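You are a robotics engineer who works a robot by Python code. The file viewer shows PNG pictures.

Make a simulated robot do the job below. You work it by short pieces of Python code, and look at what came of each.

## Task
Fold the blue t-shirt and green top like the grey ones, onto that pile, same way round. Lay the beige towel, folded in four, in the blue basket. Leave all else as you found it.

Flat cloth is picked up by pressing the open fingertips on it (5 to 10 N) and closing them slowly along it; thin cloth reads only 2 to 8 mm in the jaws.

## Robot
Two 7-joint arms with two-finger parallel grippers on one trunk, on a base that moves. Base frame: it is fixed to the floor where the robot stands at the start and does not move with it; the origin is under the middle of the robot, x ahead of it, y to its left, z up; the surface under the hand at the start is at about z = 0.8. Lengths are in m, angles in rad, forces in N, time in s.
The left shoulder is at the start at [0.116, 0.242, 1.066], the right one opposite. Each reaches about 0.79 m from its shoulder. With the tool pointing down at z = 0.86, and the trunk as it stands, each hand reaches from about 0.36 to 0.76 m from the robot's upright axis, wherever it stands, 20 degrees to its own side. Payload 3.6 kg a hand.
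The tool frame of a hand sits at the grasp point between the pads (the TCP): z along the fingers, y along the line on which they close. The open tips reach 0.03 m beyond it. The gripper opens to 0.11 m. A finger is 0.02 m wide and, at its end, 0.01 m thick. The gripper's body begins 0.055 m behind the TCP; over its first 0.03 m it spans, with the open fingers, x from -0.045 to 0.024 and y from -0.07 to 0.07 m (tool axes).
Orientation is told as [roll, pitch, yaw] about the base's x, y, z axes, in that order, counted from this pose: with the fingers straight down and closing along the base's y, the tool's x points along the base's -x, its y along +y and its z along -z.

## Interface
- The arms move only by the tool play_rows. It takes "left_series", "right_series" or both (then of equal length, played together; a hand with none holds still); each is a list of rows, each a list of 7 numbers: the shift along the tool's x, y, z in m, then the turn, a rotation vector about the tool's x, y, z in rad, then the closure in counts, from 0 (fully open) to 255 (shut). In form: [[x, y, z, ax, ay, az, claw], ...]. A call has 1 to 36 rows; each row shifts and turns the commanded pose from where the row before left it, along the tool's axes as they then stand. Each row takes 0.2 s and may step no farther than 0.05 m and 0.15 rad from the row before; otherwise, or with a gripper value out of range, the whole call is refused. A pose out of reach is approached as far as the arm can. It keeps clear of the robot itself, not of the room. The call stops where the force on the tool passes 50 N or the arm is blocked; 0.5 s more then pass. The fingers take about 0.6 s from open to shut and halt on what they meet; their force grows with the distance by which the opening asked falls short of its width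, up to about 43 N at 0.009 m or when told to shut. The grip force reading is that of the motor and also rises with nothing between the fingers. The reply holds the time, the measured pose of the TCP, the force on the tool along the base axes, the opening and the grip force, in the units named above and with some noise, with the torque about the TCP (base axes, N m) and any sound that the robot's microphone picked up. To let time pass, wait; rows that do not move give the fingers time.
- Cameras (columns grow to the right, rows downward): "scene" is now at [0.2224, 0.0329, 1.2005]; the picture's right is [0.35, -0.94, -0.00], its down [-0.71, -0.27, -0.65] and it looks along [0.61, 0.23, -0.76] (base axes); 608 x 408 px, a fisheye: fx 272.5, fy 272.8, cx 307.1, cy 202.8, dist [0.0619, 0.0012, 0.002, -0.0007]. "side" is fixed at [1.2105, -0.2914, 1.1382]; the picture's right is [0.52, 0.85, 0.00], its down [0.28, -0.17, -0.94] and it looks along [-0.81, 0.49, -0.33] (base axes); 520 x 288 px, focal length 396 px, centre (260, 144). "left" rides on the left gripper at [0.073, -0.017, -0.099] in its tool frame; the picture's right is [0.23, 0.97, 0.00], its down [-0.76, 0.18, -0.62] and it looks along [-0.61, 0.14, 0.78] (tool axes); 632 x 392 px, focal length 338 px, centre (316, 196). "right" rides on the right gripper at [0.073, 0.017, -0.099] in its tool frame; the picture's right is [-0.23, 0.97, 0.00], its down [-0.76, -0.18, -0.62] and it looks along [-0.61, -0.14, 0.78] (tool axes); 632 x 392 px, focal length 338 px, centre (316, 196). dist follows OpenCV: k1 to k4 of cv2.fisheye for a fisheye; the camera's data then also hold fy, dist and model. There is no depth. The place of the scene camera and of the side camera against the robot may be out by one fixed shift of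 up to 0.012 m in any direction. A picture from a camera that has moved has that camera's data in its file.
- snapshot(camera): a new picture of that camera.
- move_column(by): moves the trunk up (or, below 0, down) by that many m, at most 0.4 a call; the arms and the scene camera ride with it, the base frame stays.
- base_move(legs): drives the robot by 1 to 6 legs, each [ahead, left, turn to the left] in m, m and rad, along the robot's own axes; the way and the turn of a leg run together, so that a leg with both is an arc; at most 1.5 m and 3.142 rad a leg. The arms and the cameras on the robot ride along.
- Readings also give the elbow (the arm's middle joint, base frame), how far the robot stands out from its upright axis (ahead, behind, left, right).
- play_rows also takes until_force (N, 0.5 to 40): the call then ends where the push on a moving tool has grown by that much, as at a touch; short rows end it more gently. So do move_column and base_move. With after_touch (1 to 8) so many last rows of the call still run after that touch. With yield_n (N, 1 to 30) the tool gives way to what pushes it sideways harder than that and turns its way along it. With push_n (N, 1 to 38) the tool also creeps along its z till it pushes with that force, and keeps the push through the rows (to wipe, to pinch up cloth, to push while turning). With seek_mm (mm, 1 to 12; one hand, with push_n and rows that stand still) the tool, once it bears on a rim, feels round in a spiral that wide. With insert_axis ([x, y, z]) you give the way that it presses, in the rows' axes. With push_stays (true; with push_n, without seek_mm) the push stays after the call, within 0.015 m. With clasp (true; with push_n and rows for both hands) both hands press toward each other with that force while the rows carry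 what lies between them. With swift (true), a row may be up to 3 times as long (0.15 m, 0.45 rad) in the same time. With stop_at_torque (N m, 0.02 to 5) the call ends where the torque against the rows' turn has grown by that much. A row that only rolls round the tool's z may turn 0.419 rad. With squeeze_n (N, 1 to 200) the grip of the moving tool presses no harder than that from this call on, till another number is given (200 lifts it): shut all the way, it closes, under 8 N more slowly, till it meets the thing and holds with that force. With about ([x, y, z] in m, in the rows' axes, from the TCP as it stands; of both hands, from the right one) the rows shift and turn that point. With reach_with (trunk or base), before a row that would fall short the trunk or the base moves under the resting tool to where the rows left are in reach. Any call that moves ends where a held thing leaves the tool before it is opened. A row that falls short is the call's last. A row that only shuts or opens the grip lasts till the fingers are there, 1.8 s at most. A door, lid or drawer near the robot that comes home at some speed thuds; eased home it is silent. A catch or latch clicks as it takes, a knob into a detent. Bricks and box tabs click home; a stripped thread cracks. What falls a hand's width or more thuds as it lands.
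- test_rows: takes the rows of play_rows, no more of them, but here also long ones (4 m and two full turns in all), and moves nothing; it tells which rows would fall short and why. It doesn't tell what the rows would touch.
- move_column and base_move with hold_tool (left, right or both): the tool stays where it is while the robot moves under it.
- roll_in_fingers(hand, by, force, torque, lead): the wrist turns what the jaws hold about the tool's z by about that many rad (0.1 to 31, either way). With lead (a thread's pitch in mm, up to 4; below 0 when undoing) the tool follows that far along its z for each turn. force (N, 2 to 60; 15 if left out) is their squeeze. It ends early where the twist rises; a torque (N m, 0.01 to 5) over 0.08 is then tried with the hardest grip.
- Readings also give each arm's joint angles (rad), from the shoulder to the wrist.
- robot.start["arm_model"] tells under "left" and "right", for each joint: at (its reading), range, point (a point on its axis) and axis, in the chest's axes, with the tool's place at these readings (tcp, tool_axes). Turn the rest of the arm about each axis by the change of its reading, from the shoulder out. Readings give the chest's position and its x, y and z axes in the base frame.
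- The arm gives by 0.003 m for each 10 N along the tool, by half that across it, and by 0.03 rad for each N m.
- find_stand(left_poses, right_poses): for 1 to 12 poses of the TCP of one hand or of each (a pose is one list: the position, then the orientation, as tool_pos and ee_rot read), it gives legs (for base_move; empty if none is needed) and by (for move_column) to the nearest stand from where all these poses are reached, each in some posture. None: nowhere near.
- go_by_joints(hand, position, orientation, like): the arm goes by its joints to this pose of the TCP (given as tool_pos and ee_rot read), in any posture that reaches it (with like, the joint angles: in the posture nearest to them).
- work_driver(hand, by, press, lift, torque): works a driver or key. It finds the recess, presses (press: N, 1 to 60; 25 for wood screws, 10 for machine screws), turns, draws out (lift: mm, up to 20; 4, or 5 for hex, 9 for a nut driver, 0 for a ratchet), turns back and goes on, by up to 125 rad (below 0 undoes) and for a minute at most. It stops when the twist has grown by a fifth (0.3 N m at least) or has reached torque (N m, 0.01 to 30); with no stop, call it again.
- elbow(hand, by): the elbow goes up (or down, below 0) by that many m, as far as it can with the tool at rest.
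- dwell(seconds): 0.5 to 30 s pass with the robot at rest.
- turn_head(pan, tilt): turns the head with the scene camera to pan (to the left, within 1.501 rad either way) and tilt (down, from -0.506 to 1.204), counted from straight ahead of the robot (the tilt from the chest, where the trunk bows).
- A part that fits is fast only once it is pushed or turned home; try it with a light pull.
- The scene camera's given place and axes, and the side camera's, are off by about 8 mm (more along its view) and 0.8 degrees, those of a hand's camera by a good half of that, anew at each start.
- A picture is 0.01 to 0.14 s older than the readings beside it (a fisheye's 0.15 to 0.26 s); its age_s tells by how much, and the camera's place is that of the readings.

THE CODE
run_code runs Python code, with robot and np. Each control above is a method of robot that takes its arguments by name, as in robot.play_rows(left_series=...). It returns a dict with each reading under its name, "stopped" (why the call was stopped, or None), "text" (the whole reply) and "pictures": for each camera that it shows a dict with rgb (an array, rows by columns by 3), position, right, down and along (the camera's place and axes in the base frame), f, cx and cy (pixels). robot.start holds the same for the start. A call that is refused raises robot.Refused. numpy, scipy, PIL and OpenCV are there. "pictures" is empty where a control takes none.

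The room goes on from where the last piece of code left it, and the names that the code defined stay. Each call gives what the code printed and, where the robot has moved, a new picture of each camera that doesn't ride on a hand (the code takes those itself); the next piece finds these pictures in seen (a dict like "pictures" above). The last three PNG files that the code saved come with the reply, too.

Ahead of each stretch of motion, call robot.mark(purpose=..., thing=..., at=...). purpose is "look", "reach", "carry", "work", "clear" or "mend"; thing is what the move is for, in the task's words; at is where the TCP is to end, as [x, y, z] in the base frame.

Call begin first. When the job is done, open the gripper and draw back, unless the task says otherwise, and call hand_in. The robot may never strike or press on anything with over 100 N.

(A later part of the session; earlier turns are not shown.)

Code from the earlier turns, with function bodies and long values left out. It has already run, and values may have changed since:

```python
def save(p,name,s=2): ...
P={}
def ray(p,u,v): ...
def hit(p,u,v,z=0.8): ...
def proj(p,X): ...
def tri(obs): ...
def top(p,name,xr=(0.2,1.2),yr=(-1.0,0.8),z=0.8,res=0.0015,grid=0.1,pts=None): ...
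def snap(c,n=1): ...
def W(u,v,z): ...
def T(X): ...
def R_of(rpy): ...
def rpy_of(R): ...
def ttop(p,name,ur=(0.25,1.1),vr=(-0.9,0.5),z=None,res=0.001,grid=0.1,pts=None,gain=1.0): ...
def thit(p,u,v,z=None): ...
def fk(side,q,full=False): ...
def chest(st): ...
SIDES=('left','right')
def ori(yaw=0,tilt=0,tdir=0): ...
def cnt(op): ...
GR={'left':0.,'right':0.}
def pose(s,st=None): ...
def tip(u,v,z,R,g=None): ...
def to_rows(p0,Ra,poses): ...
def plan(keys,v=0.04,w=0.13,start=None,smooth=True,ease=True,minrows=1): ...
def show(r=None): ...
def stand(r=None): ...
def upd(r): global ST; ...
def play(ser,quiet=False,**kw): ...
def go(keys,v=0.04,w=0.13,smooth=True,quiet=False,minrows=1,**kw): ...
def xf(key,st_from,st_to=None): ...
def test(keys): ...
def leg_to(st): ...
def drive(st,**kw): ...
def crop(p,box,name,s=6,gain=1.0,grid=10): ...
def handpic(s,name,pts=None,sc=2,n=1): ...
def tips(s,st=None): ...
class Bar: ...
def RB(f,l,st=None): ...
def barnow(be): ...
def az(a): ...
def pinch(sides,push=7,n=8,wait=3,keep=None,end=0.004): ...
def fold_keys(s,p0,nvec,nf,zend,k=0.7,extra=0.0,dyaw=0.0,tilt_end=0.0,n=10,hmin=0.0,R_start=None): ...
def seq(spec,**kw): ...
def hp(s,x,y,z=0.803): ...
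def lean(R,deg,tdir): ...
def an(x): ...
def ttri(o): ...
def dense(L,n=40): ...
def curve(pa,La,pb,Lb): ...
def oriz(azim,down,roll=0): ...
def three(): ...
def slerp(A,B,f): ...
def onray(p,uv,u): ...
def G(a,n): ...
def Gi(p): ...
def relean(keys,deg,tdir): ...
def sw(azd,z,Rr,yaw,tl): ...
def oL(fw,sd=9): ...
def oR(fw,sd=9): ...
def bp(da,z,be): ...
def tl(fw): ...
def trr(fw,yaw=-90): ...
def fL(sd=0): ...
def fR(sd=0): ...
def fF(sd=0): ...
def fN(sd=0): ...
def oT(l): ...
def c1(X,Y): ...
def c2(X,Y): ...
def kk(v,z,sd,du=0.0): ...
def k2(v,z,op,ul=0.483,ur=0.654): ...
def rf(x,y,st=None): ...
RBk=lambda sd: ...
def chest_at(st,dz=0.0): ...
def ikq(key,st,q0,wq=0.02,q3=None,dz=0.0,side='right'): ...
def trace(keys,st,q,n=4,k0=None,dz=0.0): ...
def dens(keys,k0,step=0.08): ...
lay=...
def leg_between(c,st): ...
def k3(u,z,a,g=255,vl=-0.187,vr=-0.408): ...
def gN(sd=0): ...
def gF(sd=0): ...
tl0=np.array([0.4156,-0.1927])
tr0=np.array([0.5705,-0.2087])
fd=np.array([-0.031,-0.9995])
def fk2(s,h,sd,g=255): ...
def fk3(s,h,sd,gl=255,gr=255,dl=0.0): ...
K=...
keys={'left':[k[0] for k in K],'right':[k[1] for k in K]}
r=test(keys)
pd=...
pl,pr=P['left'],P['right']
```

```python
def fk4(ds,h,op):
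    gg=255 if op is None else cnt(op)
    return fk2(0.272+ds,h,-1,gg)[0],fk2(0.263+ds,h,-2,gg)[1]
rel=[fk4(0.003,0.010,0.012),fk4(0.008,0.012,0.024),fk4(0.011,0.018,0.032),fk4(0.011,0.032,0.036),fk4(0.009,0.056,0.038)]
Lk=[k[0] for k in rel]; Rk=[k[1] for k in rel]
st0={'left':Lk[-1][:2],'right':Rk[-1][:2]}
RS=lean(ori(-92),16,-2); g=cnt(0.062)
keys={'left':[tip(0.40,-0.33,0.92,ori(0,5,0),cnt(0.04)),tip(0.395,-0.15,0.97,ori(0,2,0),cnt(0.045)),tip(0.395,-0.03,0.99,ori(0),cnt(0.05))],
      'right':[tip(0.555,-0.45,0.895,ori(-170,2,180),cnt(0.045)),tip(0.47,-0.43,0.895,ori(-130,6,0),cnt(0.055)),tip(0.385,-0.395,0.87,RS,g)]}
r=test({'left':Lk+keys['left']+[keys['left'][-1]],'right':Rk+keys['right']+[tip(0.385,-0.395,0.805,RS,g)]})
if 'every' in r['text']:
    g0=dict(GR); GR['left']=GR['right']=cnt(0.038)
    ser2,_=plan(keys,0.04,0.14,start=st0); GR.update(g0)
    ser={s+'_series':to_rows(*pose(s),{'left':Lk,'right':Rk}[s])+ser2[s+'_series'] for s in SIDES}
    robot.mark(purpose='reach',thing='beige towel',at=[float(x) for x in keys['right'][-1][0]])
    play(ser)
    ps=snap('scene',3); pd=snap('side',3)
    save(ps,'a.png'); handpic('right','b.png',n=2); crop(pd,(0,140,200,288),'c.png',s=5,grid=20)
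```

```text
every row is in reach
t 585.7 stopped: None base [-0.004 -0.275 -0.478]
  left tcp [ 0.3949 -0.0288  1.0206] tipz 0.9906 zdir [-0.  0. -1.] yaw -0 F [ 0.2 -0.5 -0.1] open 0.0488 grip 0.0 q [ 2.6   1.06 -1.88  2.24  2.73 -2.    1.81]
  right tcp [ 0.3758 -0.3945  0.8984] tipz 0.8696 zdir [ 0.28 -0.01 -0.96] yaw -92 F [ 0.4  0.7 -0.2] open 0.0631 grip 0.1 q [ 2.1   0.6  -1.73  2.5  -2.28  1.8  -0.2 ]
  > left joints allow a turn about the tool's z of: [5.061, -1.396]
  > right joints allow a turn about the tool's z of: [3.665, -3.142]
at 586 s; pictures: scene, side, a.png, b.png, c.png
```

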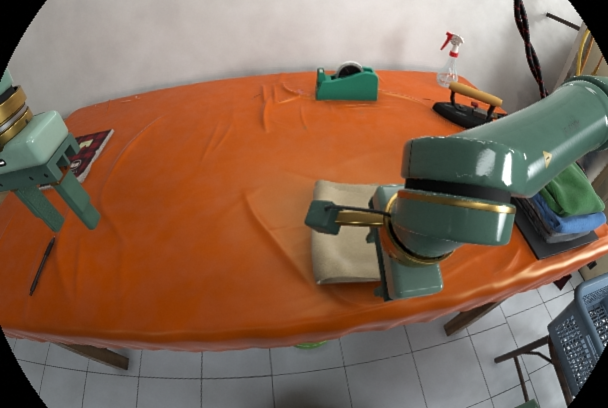

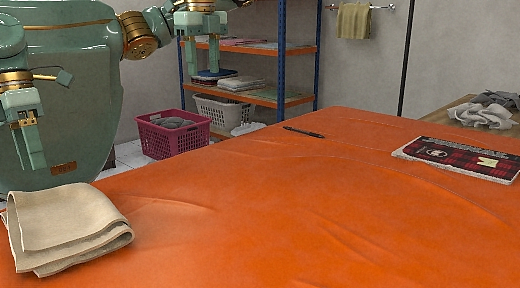

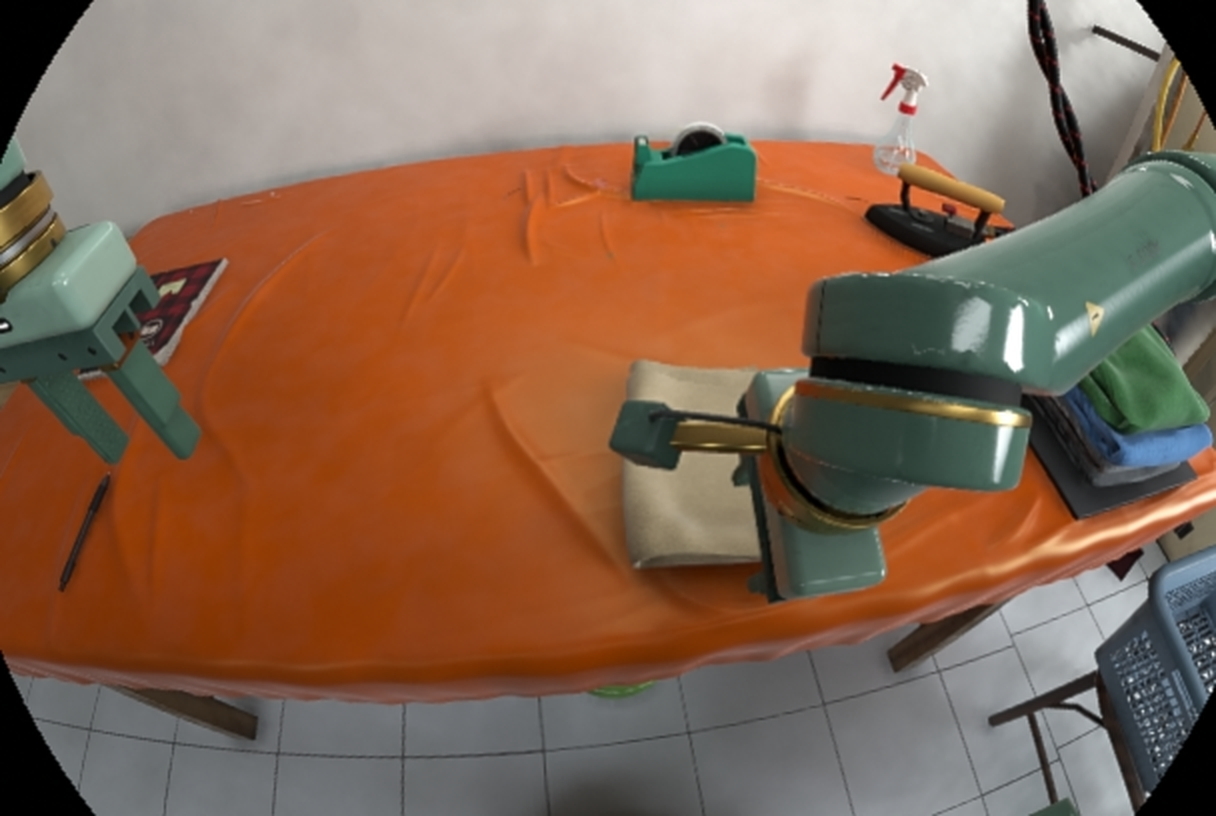

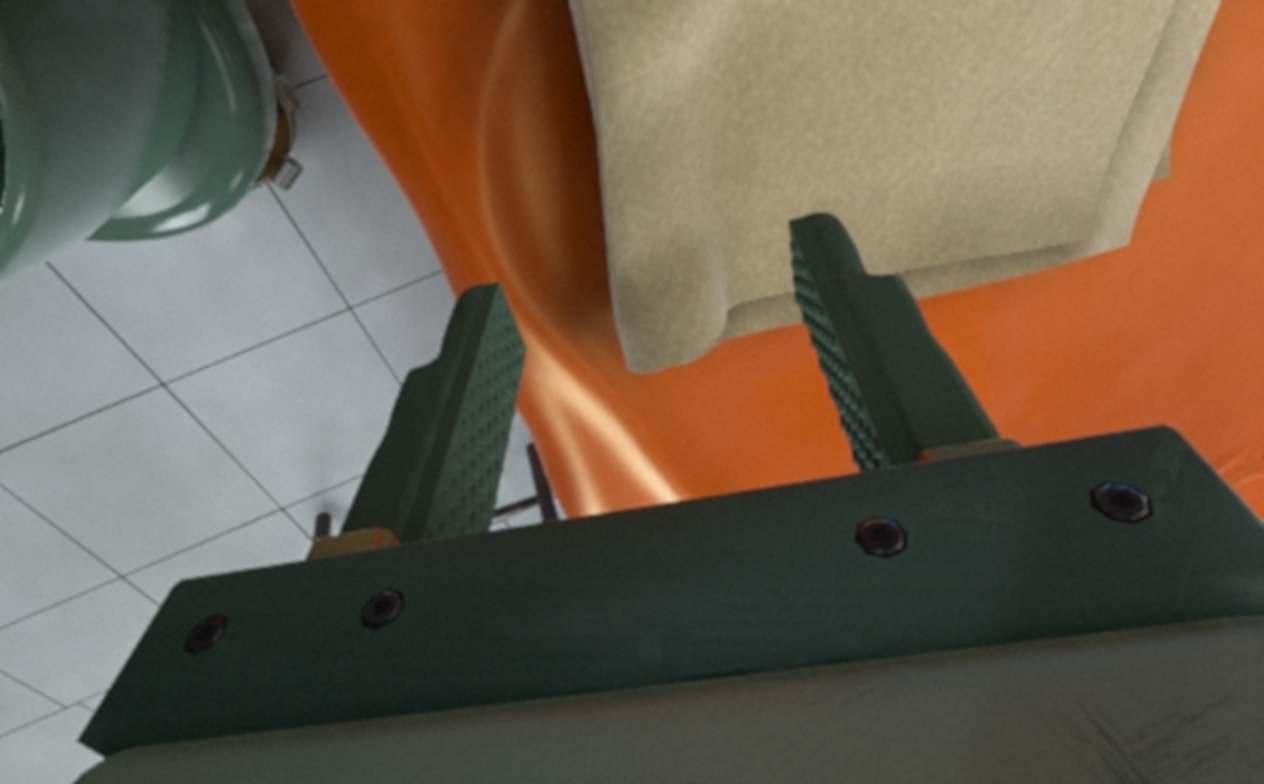

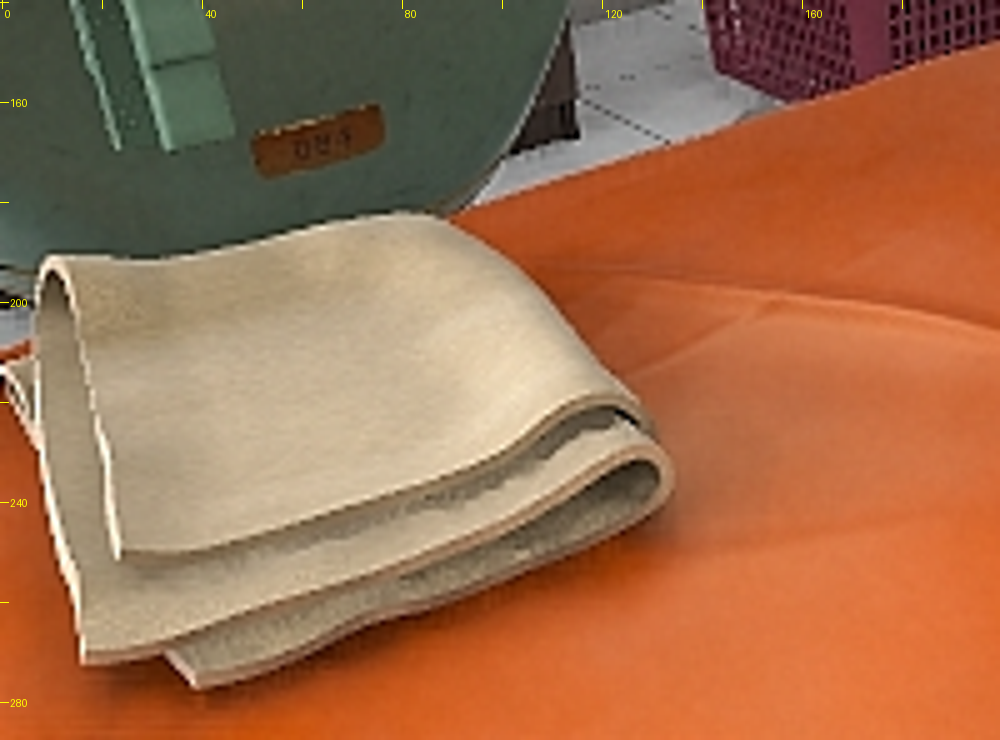

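```python
pr=P['right']
def sd_(X,Y): return (pd,X/5-.5,140+Y/5-.5)
print('inner upper far corner',ttri([(pr,1130/2,245/2),sd_(83,660)]))
print('outer upper far corner',ttri([(pr,1092/2,238/2),sd_(118,555)]))
print('inner lower far corner',ttri([(pr,1169/2,178/2),sd_(197,685)]))
print('upper loop end',ttri([(pr,660/2,372/2),sd_(50,258)]))
for z in (0.81,0.82,0.83): print(z,[hp('right',*a,z) for a in [(568,2),(590,110),(603,220),(617,330),(630,372)]])
print([thit(ps,x/2,y/2,0.81) for x,y in [(635,569),(700,568),(760,565),(622,490),(632,365)]])
crop(pr,(240,0,400,200),'a.png',s=6,gain=1.4,grid=10)
crop(ps,(300,170,400,300),'b.png',s=8,gain=1.3,grid=10)
```

```text
inner upper far corner (array([ 0.5806, -0.4886,  0.8145]), array([0.0026, 0.0026]))
outer upper far corner (array([ 0.5524, -0.4705,  0.8239]), array([0.0027, 0.0027]))
inner lower far corner (array([ 0.6002, -0.4697,  0.8073]), array([0.0016, 0.0016]))
upper loop end (array([ 0.3881, -0.4396,  0.8455]), array([0.0033, 0.0033]))
0.81 [array([ 0.3987, -0.3461,  0.81  ]), array([ 0.3963, -0.3718,  0.81  ]), array([ 0.3907, -0.4022,  0.81  ]), array([ 0.3842, -0.4396,  0.81  ]), array([ 0.3837, -0.4574,  0.81  ])]
0.82 [array([ 0.3971, -0.3448,  0.82  ]), array([ 0.3948, -0.3691,  0.82  ]), array([ 0.3895, -0.3979,  0.82  ]), array([ 0.3833, -0.4333,  0.82  ]), array([ 0.3829, -0.4502,  0.82  ])]
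0.83 [array([ 0.3955, -0.3434,  0.83  ]), array([ 0.3933, -0.3664,  0.83  ]), array([ 0.3883, -0.3936,  0.83  ]), array([ 0.3825, -0.427 ,  0.83  ]), array([ 0.3821, -0.4429,  0.83  ])]
[array([ 0.3991, -0.3225,  0.81  ]), array([ 0.3936, -0.3726,  0.81  ]), array([ 0.3893, -0.4204,  0.81  ]), array([ 0.4721, -0.3209,  0.81  ]), array([ 0.6197, -0.3486,  0.81  ])]
at 586 s; pictures: a.png, b.png
```

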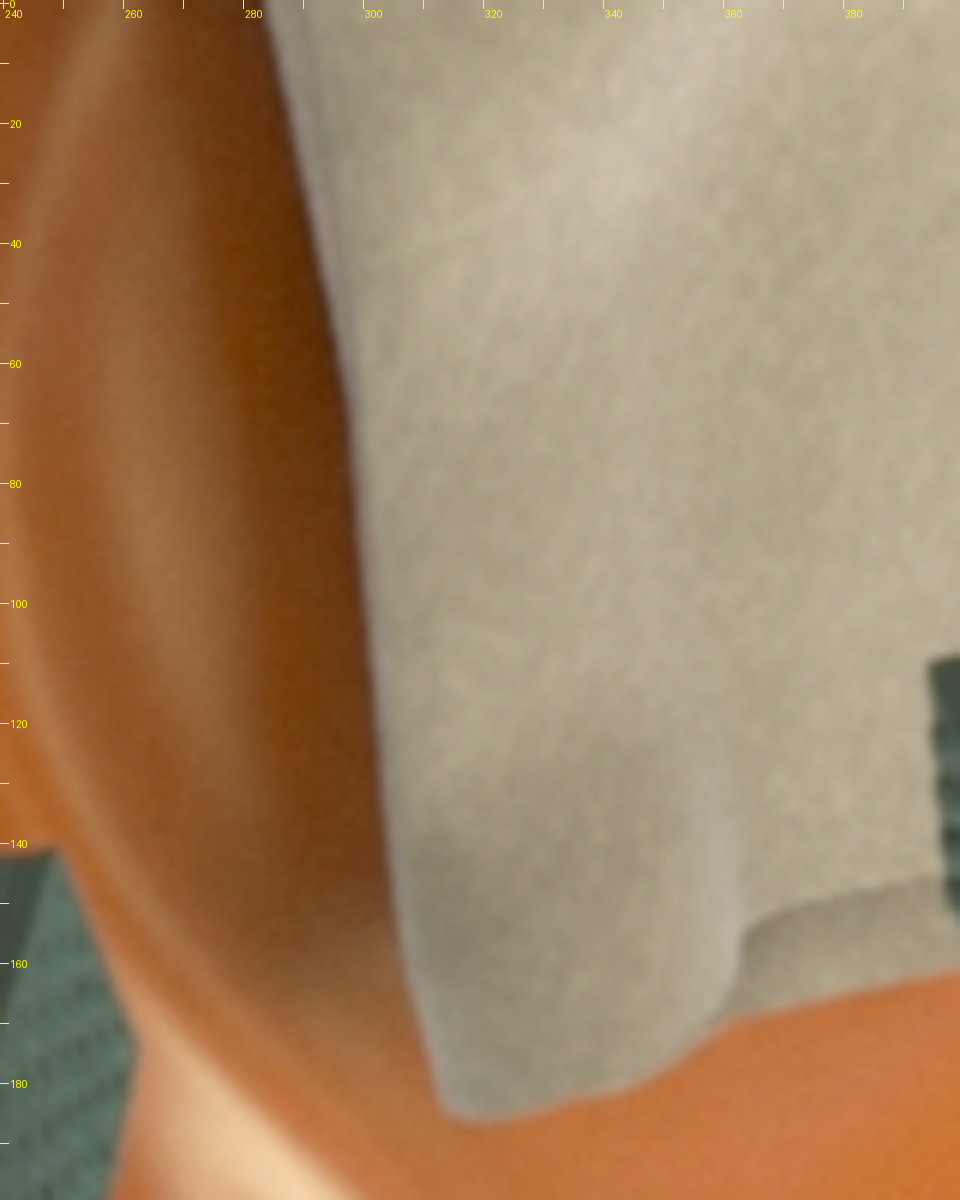

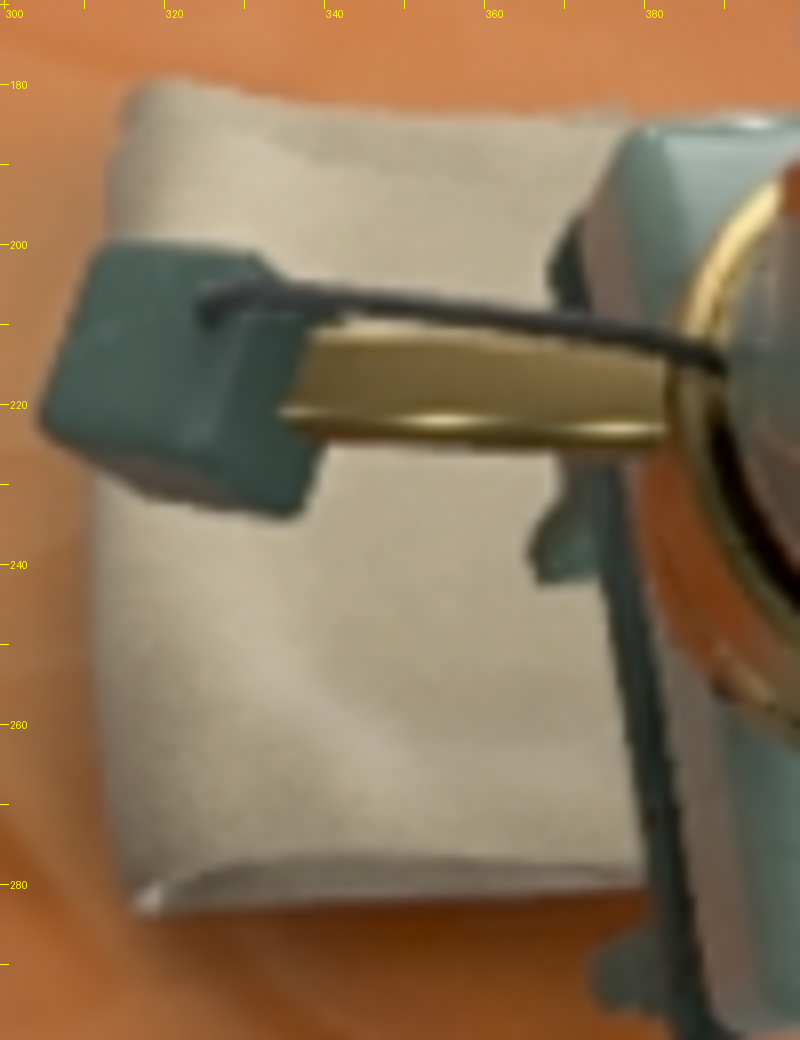

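```python
AZ=-6.0; nin=np.array([np.cos(np.radians(AZ)),np.sin(np.radians(AZ))])
E=np.array([0.389,-0.395]); Iuv=E+0.040*nin
def RSf(phi): return lean(ori(-90+AZ),phi,AZ)
def scoop_key(w,phi,zI,g=None):
    f=np.radians(phi); c=Iuv-nin*(w/2)*np.cos(f)
    return tip(c[0],c[1],zI-(w/2)*np.sin(f),RSf(phi),cnt(w) if g is None else g)
keys={'right':[scoop_key(0.058,13,0.845),scoop_key(0.058,13,0.816)]}
r=test({'right':keys['right']+[scoop_key(0.03,16,0.805),scoop_key(0.012,25,0.805)]})
if 'every' in r['text']:
    robot.mark(purpose='reach',thing='beige towel',at=[float(x) for x in scoop_key(0.012,25,0.806)[0]])
    go(keys,v=0.02,quiet=True)
    r=play({'right_series':[[0,0,0,0,0,0,int(round(cnt(0.058)))]]*5},push_n=5)
    print(tips('right'))
    handpic('right','b.png',n=1); pd=snap('side',2); crop(pd,(0,140,200,288),'c.png',s=5,grid=20)
```

```text
every row is in reach
t 588.2 stopped: None base [-0.004 -0.275 -0.478]
  left tcp [ 0.3946 -0.029   1.0207] tipz 0.9907 zdir [-0.  0. -1.] yaw -0 F [ 0.1 -0.3  0. ] open 0.0488 grip 0.0 q [ 2.6   1.06 -1.88  2.24  2.73 -2.    1.81]
  right tcp [ 0.3955 -0.3954  0.8346] tipz 0.8054 zdir [ 0.23 -0.02 -0.97] yaw -96 F [-0.6  0.1  4.1] open 0.0569 grip 0.1 q [ 1.95  0.59 -1.86  2.39 -2.42  1.71 -0.16]
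  > right joints allow a turn about the tool's z of: [3.491, -3.491]
[ 0.4023 -0.396   0.8054]
at 588 s; pictures: scene, side, b.png, c.png
```

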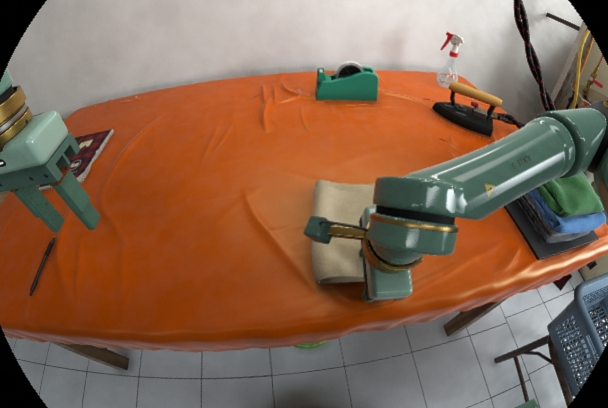

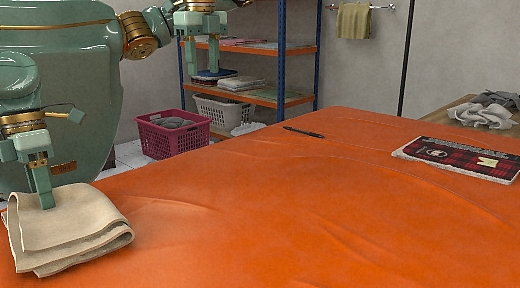

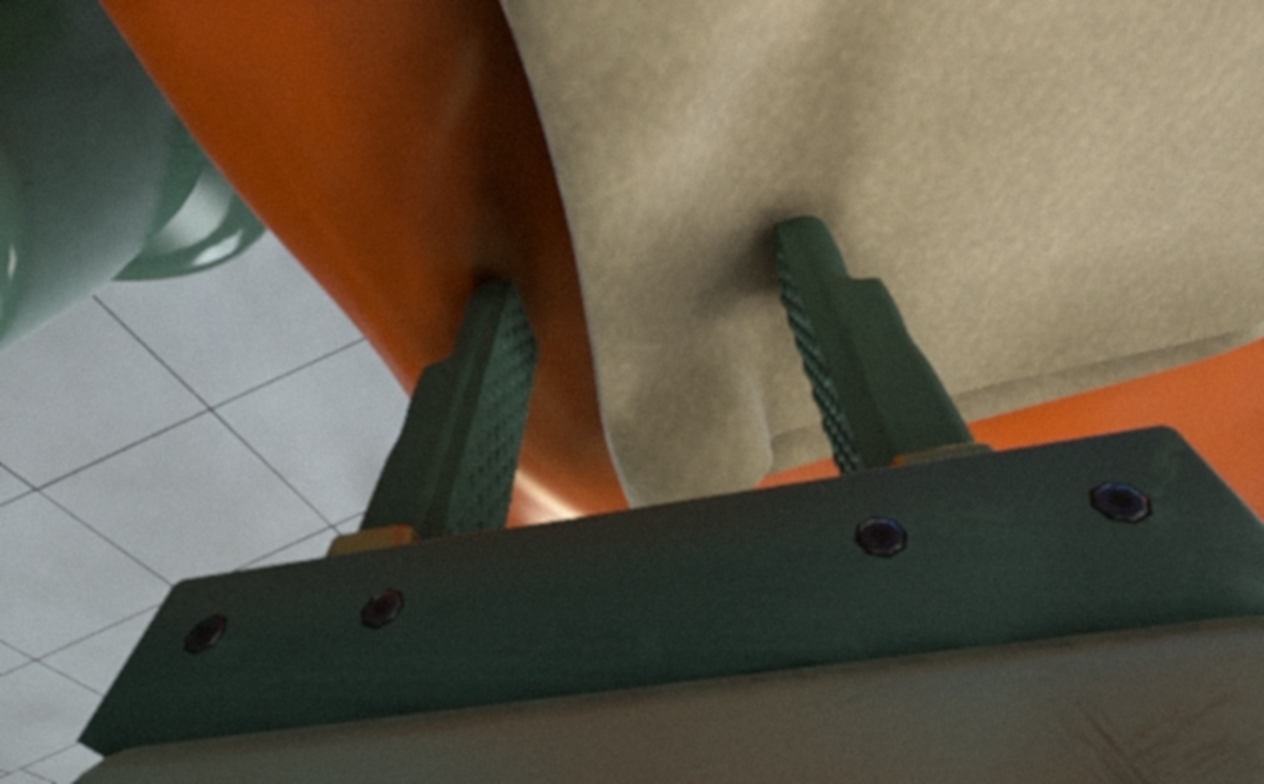

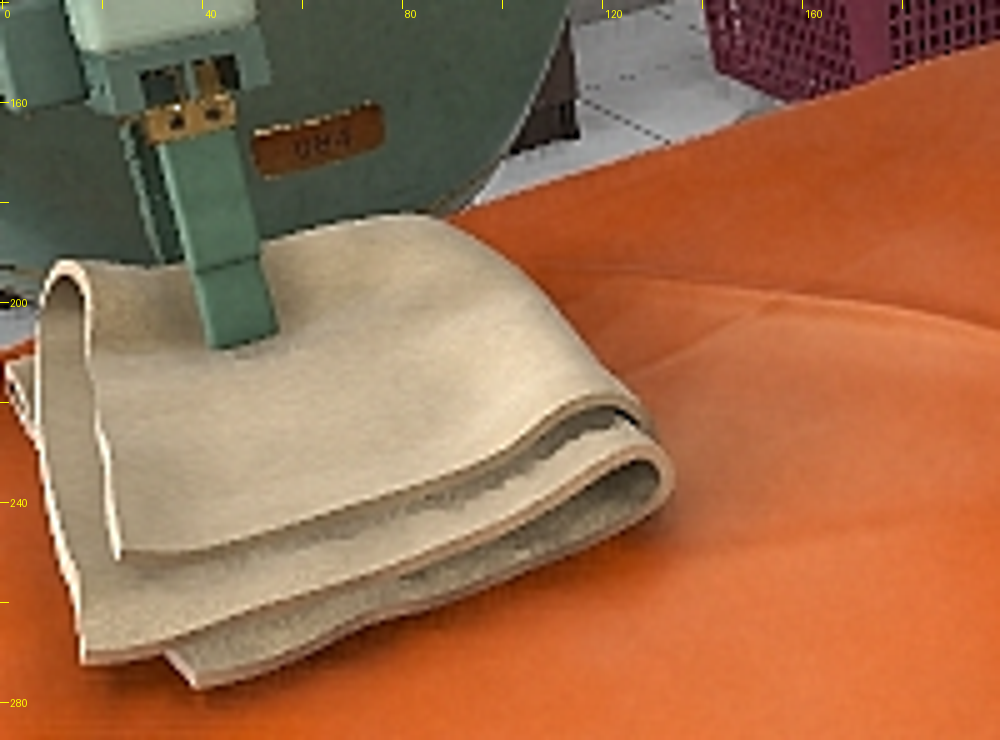

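```python
t0=tips('right'); Iuv=t0[:2]+nin*(0.057/2)*np.cos(np.radians(13))
ws=[0.052,0.047,0.042,0.037,0.032,0.027,0.022,0.017]; ph=[13,13,13,13.8,15.6,18.2,21.5,24.5]
ks=[scoop_key(w,f,max(0.8075,0.7978+(w+0.004)*np.sin(np.radians(f)))) for w,f in zip(ws,ph)]
ks+=[scoop_key(0.012,25,0.8078,255)]*3
seq({'right':ks},push_n=8)
print(tips('right'))
handpic('right','b.png',n=1); pd=snap('side',2); crop(pd,(0,140,200,288),'c.png',s=5,grid=20)
```

```text
t 590.7 stopped: None base [-0.004 -0.275 -0.478]
  left tcp [ 0.3939 -0.029   1.0206] tipz 0.9906 zdir [-0.  0. -1.] yaw -0 F [ 0.1 -0.4  0. ] open 0.0488 grip 0.2 q [ 2.6   1.06 -1.88  2.24  2.73 -2.    1.81]
  right tcp [ 0.4109 -0.3962  0.8329] tipz 0.8057 zdir [ 0.42 -0.04 -0.91] yaw -96 F [-2.3  3.1  6.6] open 0.0087 grip 43.0 q [ 1.99  0.54 -1.96  2.44 -2.68  1.78 -0.04]
  > right joints allow a turn about the tool's z of: [3.142, -3.84]
[ 0.4234 -0.3974  0.8057]
at 591 s; pictures: scene, side, b.png, c.png
```

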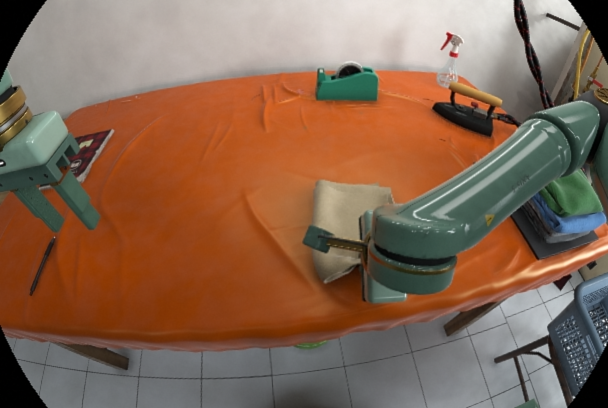

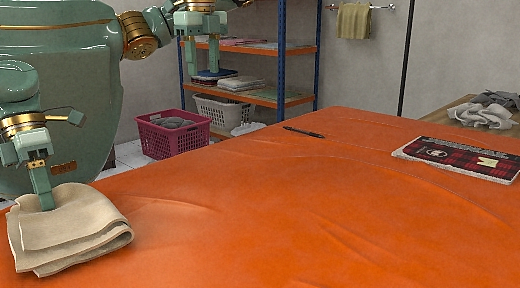

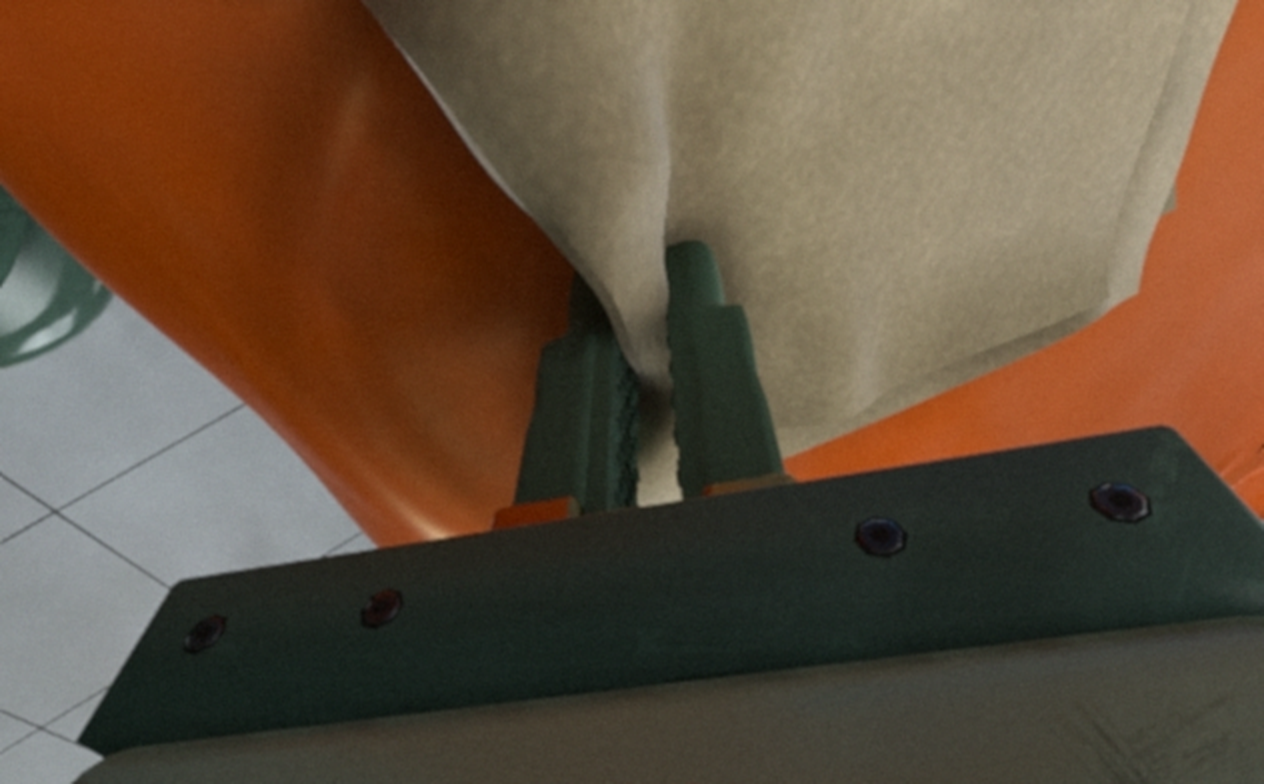

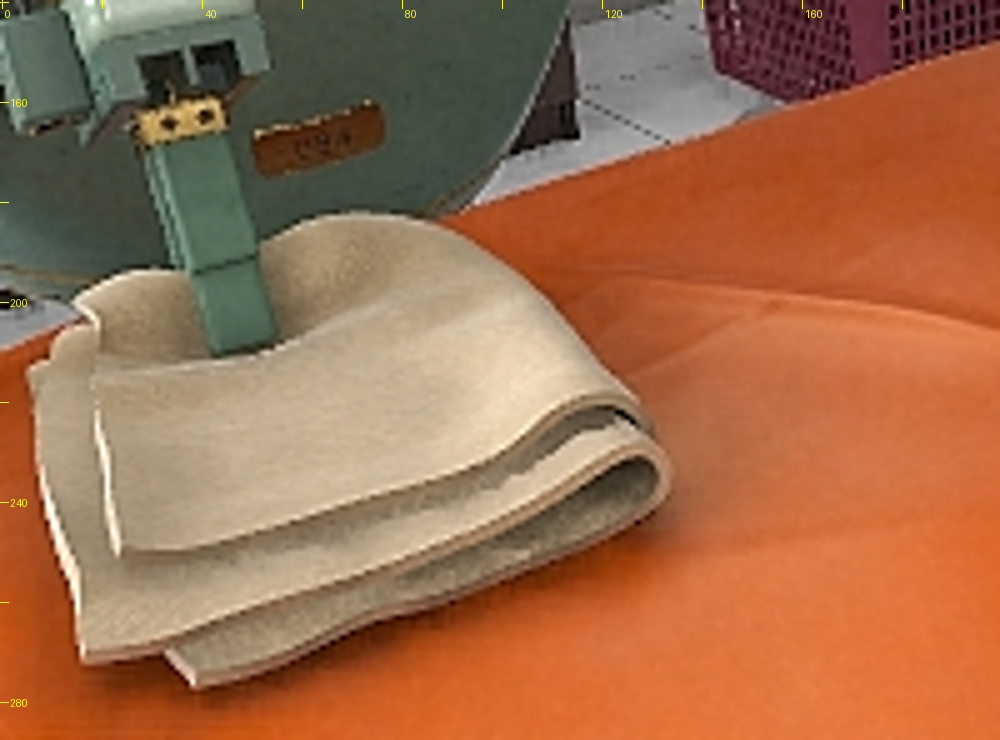

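```python
keys={'right':[tip(0.432,-0.398,0.84,RSf(18),255),tip(0.452,-0.40,0.885,RSf(6),255)]}
robot.mark(purpose='carry',thing='beige towel',at=[float(x) for x in keys['right'][-1][0]])
go(keys,v=0.018)
ps=snap('scene',3); crop(ps,(280,150,440,310),'a.png',s=6,gain=1.4,grid=10)
handpic('right','b.png',n=2); pd=snap('side',2); crop(pd,(0,110,200,288),'c.png',s=5,grid=20)
```

```text
t 592.5 stopped: None base [-0.004 -0.275 -0.478]
  left tcp [ 0.3946 -0.0293  1.0204] tipz 0.9904 zdir [-0.  0. -1.] yaw -0 F [ 0.2 -0.6  0. ] open 0.0488 grip 0.1 q [ 2.6   1.06 -1.88  2.24  2.73 -2.    1.81]
  right tcp [ 0.4502 -0.4009  0.9129] tipz 0.8831 zdir [ 0.11 -0.01 -0.99] yaw -96 F [-0.2  0.8 -0.5] open 0.0081 grip 43.0 q [ 2.1   0.63 -1.72  2.13 -2.05  1.77 -0.52]
  > right joints allow a turn about the tool's z of: [4.014, -2.618]
at 593 s; pictures: scene, side, a.png, b.png, c.png
```

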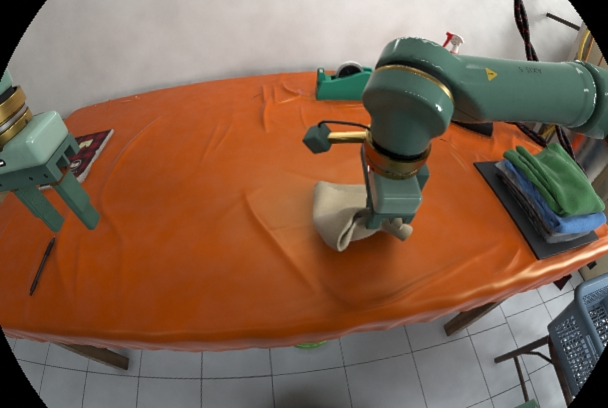

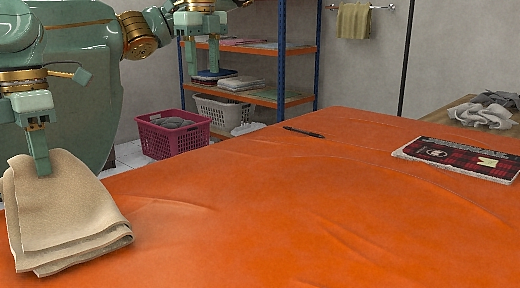

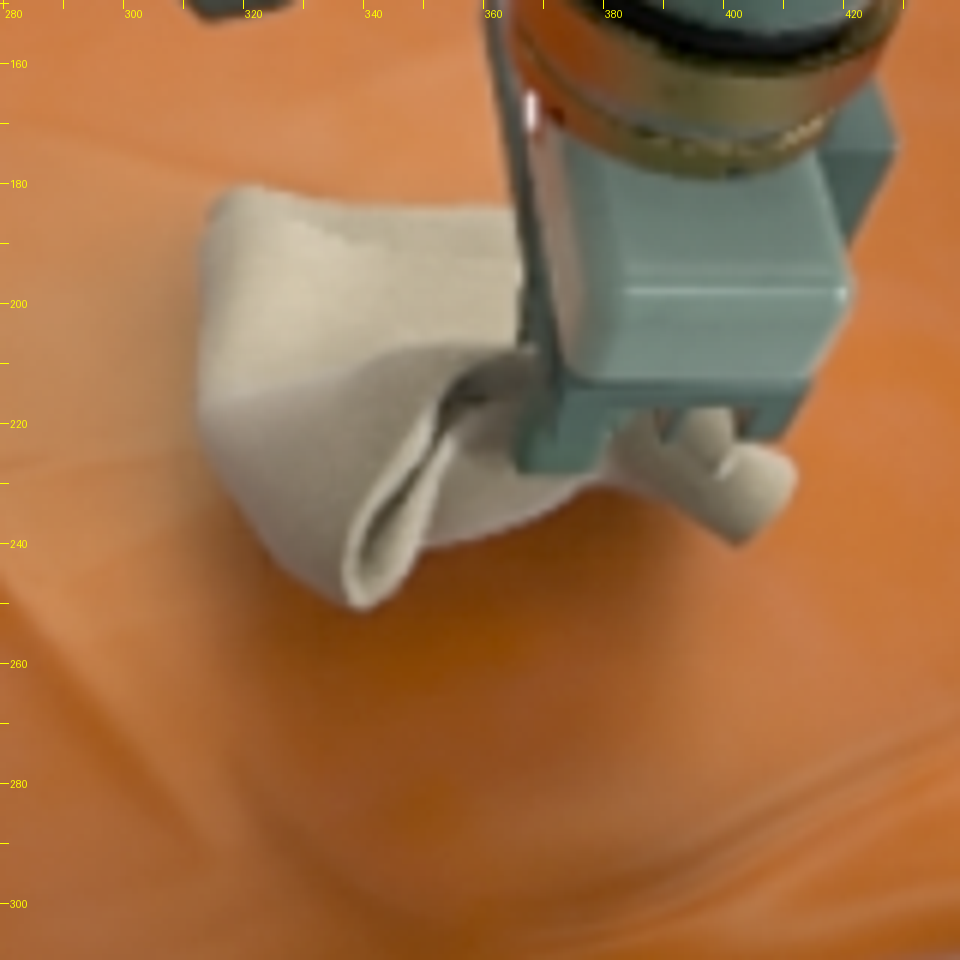

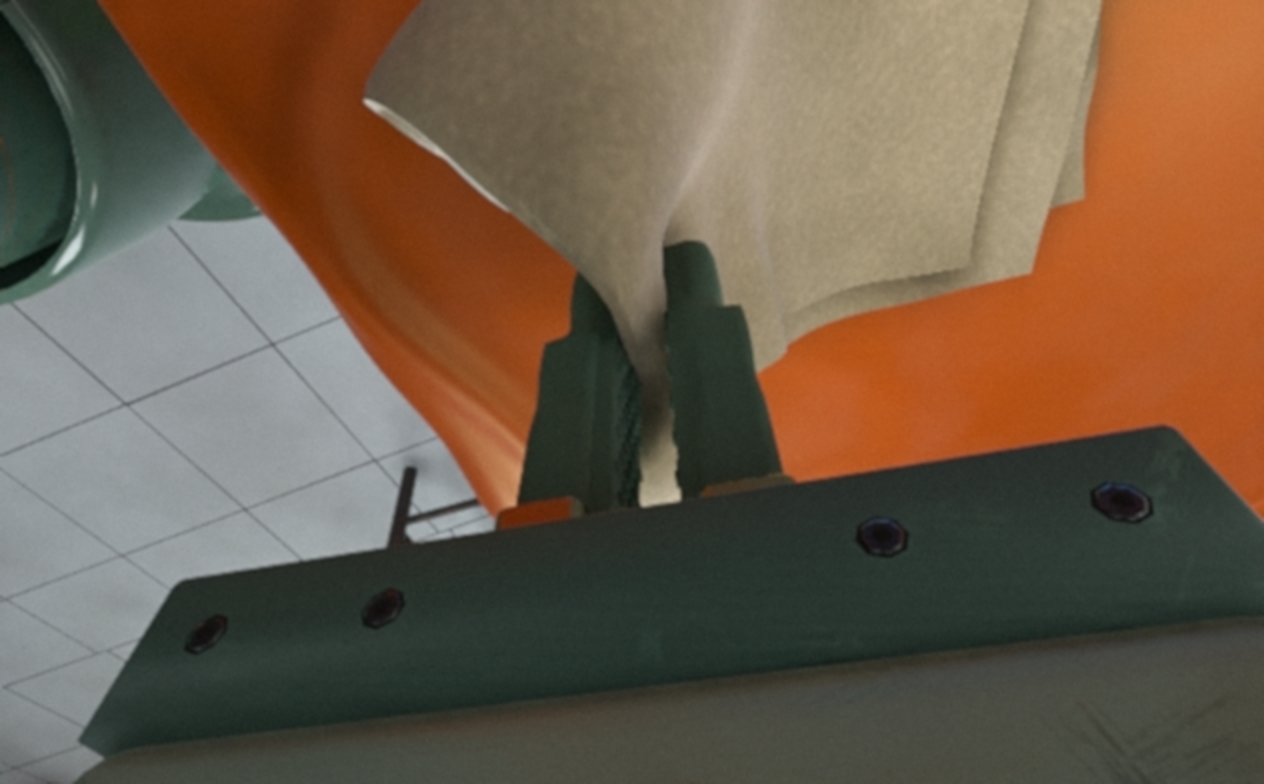

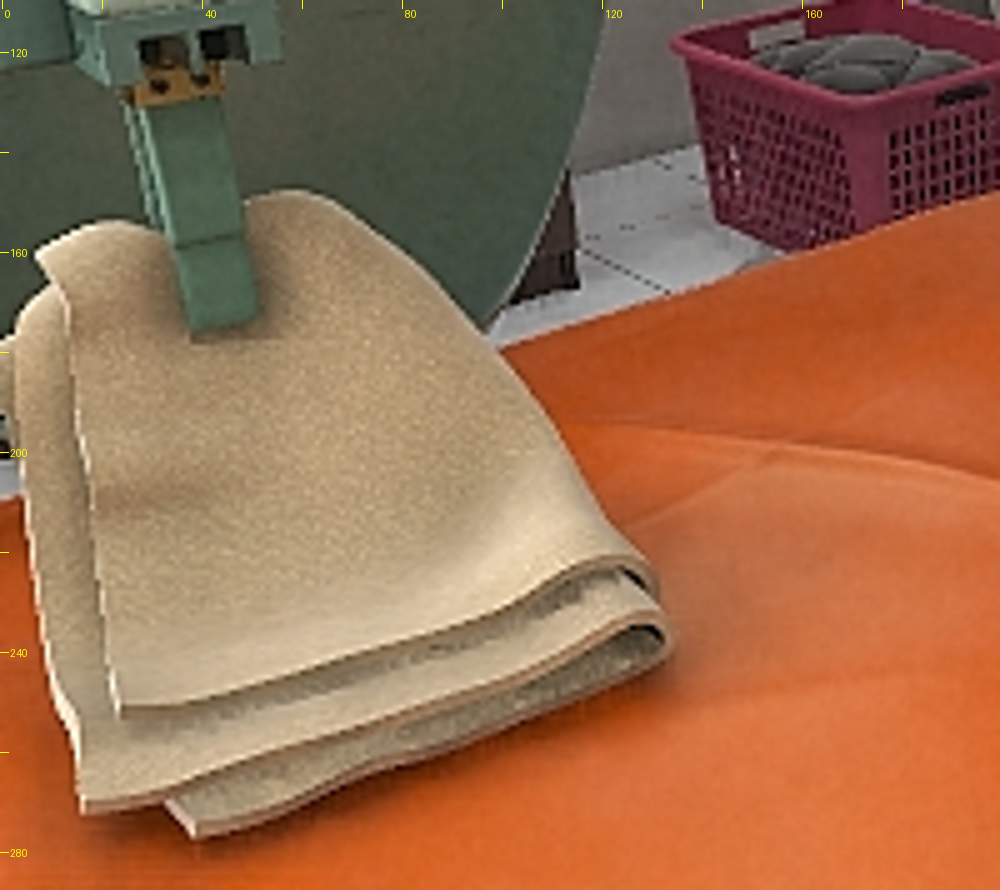

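```python
keys={'right':[tip(0.495,-0.404,0.96,RSf(0),255),tip(0.545,-0.41,1.045,ori(-100),255)]}
r=test(keys)
if 'every' in r['text']:
    robot.mark(purpose='carry',thing='beige towel',at=[float(x) for x in keys['right'][-1][0]])
    go(keys,v=0.02)
    ps=snap('scene',4); crop(ps,(310,30,450,220),'a.png',s=6,gain=1.4,grid=10)
    handpic('right','b.png',n=2); pd=snap('side',2); crop(pd,(0,20,200,260),'c.png',s=4,grid=20)
```

```text
every row is in reach
t 595.1 stopped: None base [-0.004 -0.275 -0.478]
  left tcp [ 0.3946 -0.0293  1.0203] tipz 0.9903 zdir [-0.  0. -1.] yaw -0 F [ 0.1 -0.5 -0.1] open 0.0488 grip 0.1 q [ 2.6   1.06 -1.88  2.24  2.73 -2.    1.81]
  right tcp [ 0.5455 -0.4101  1.0749] tipz 1.0449 zdir [-0. -0. -1.] yaw -100 F [-0.4 -0.1 -0.4] open 0.0081 grip 42.3 q [ 2.4   0.45 -1.75  1.44 -1.81  2.11 -1.15]
  > right joints allow a turn about the tool's z of: [4.538, -1.745]
at 596 s; pictures: scene, side, a.png, b.png, c.png
```

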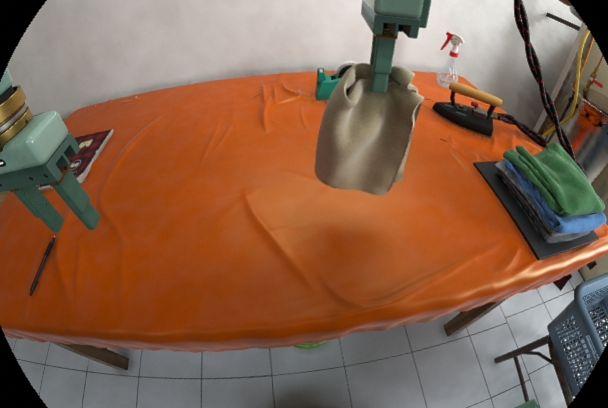

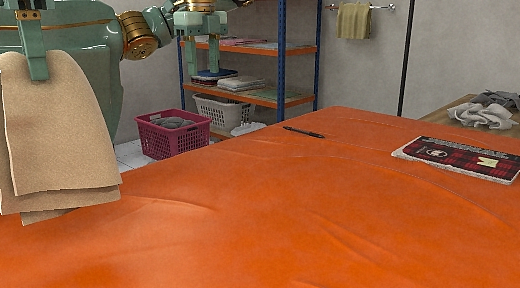

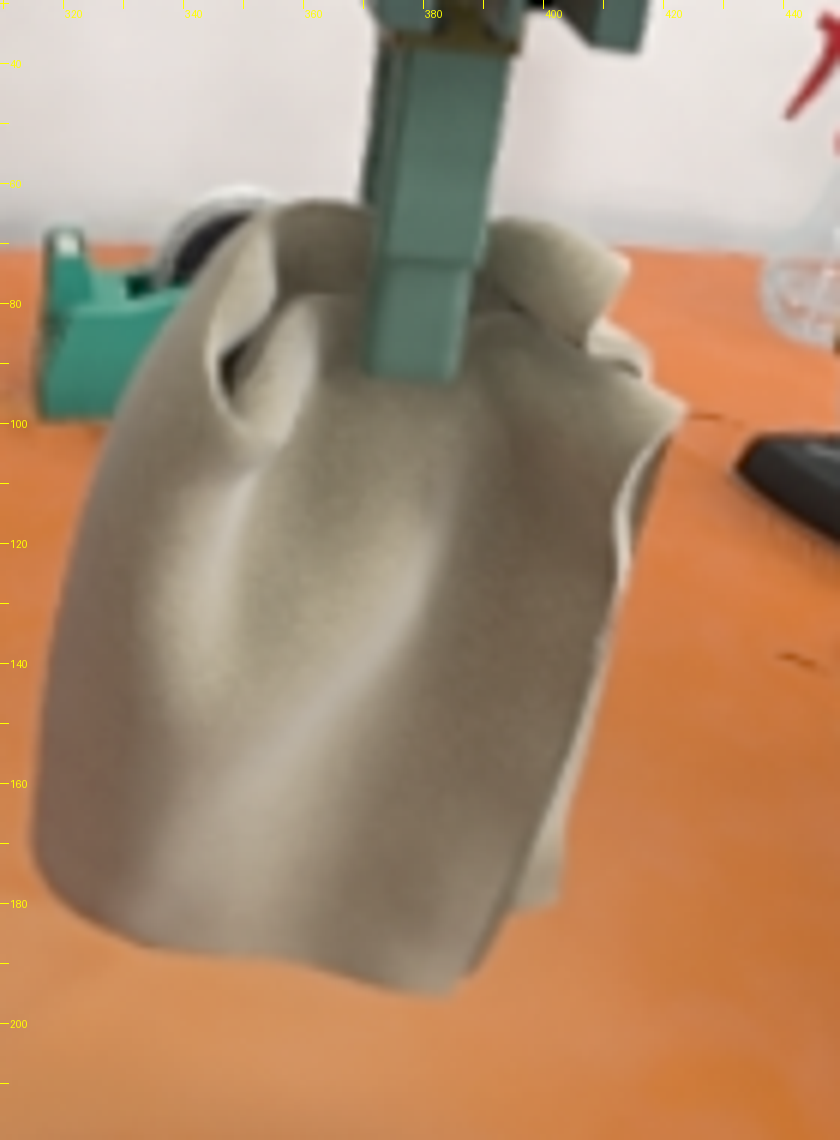

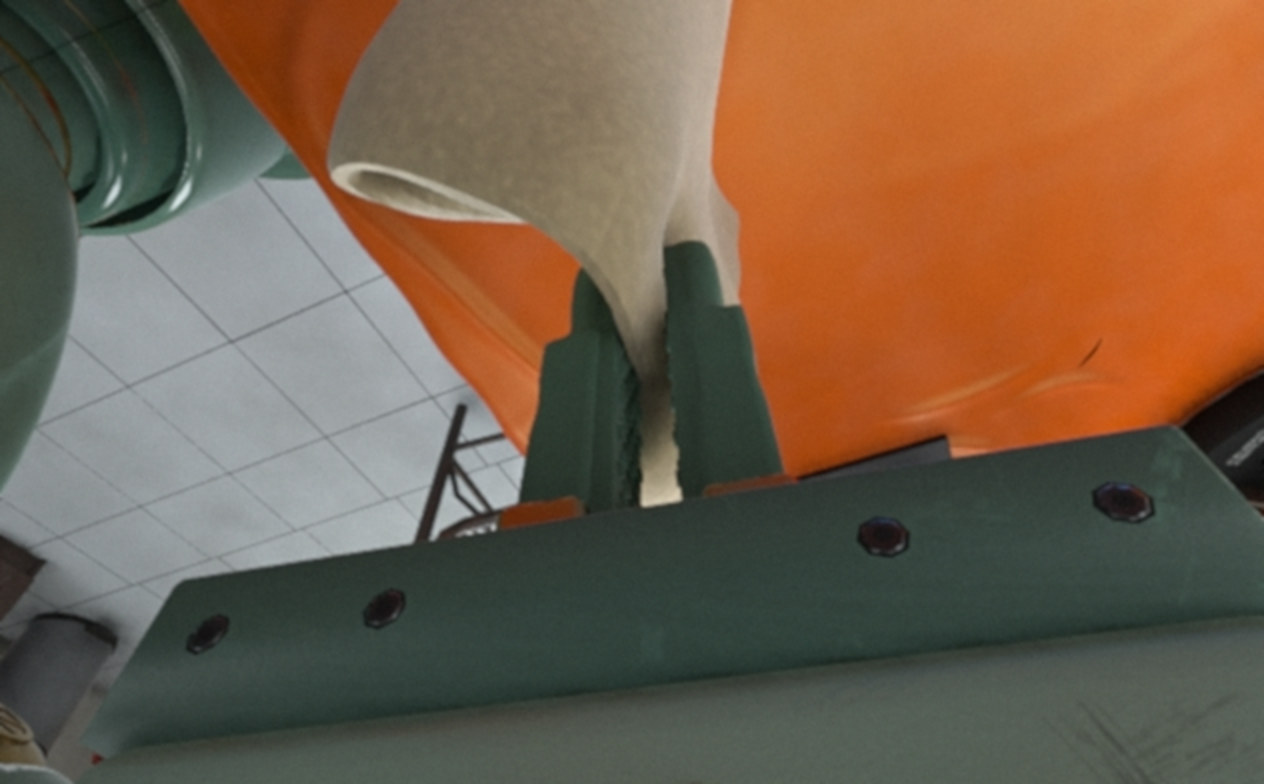

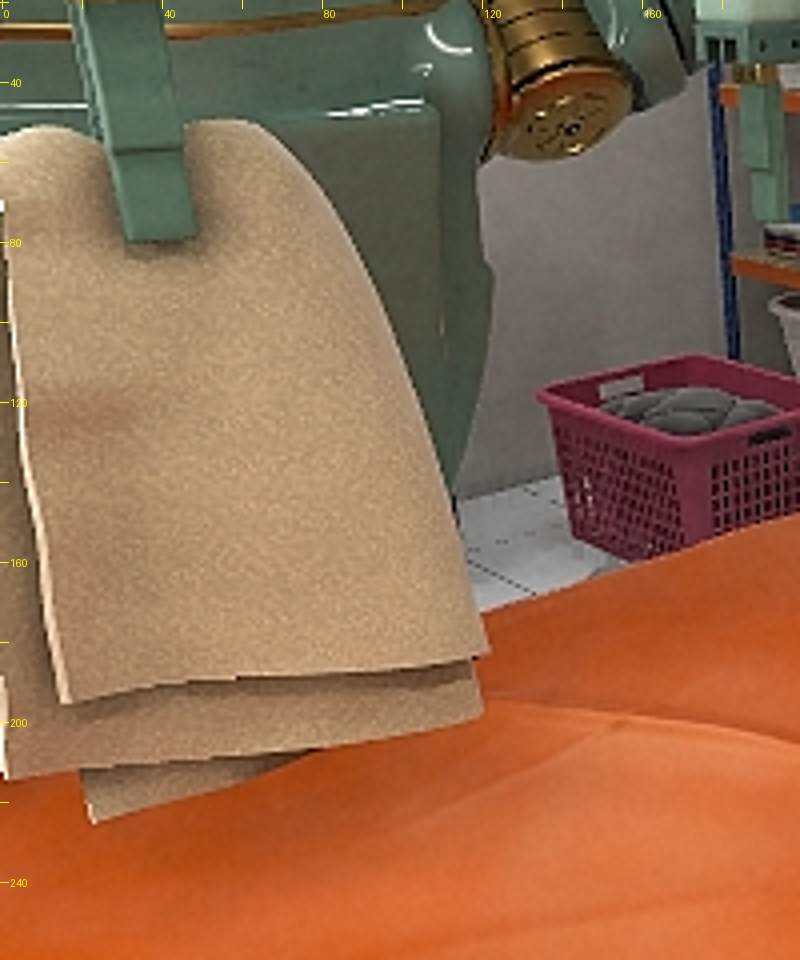

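```python
st=stand(); cu,cv=rf(0.44,-0.22)
keys={'right':[tip(cu,cv,1.06,ori(-150+st[2]),255)]}
SB=(0.025,-0.73,-32.); mid=(-0.03,-0.39,-32.)
ks=dens(keys['right']+[xf(k,SB) for k in lay],pose('right'),0.06)
r=test({'right':ks})
if 'every' in r['text']:
    end=xf(keys['right'][0],st,SB)
    robot.mark(purpose='carry',thing='beige towel',at=[float(x) for x in end[0]])
    go(keys,v=0.025,w=0.11,quiet=True)
    upd(robot.turn_head(pan=-0.95,tilt=0.95))
    r=upd(robot.base_move(legs=[leg_to(mid),leg_between(mid,SB)])); show(r)
    ps=snap('scene',3); P['bk1']=ps; save(ps,'a.png')
    handpic('right','b.png',n=2); P['bk1r']=P['right']
```

```text
every row is in reach
t 606.1 stopped: None base [  0.028  -0.732 -31.991]
  left tcp [ 0.4961 -0.7292  1.0201] tipz 0.9901 zdir [-0.  0. -1.] yaw -32 F [ 0.  -0.4  0.1] open 0.0488 grip 0.0 q [ 2.6   1.05 -1.88  2.24  2.73 -2.    1.81]
  right tcp [ 0.2839 -1.1487  1.089 ] tipz 1.0590 zdir [ 0. -0. -1.] yaw 178 F [ 0.1 -0.2 -0.7] open 0.0079 grip 42.2 q [ 2.5   0.86 -1.64  1.95 -1.83  2.26 -0.19]
at 607 s; pictures: scene, side, a.png, b.png
```

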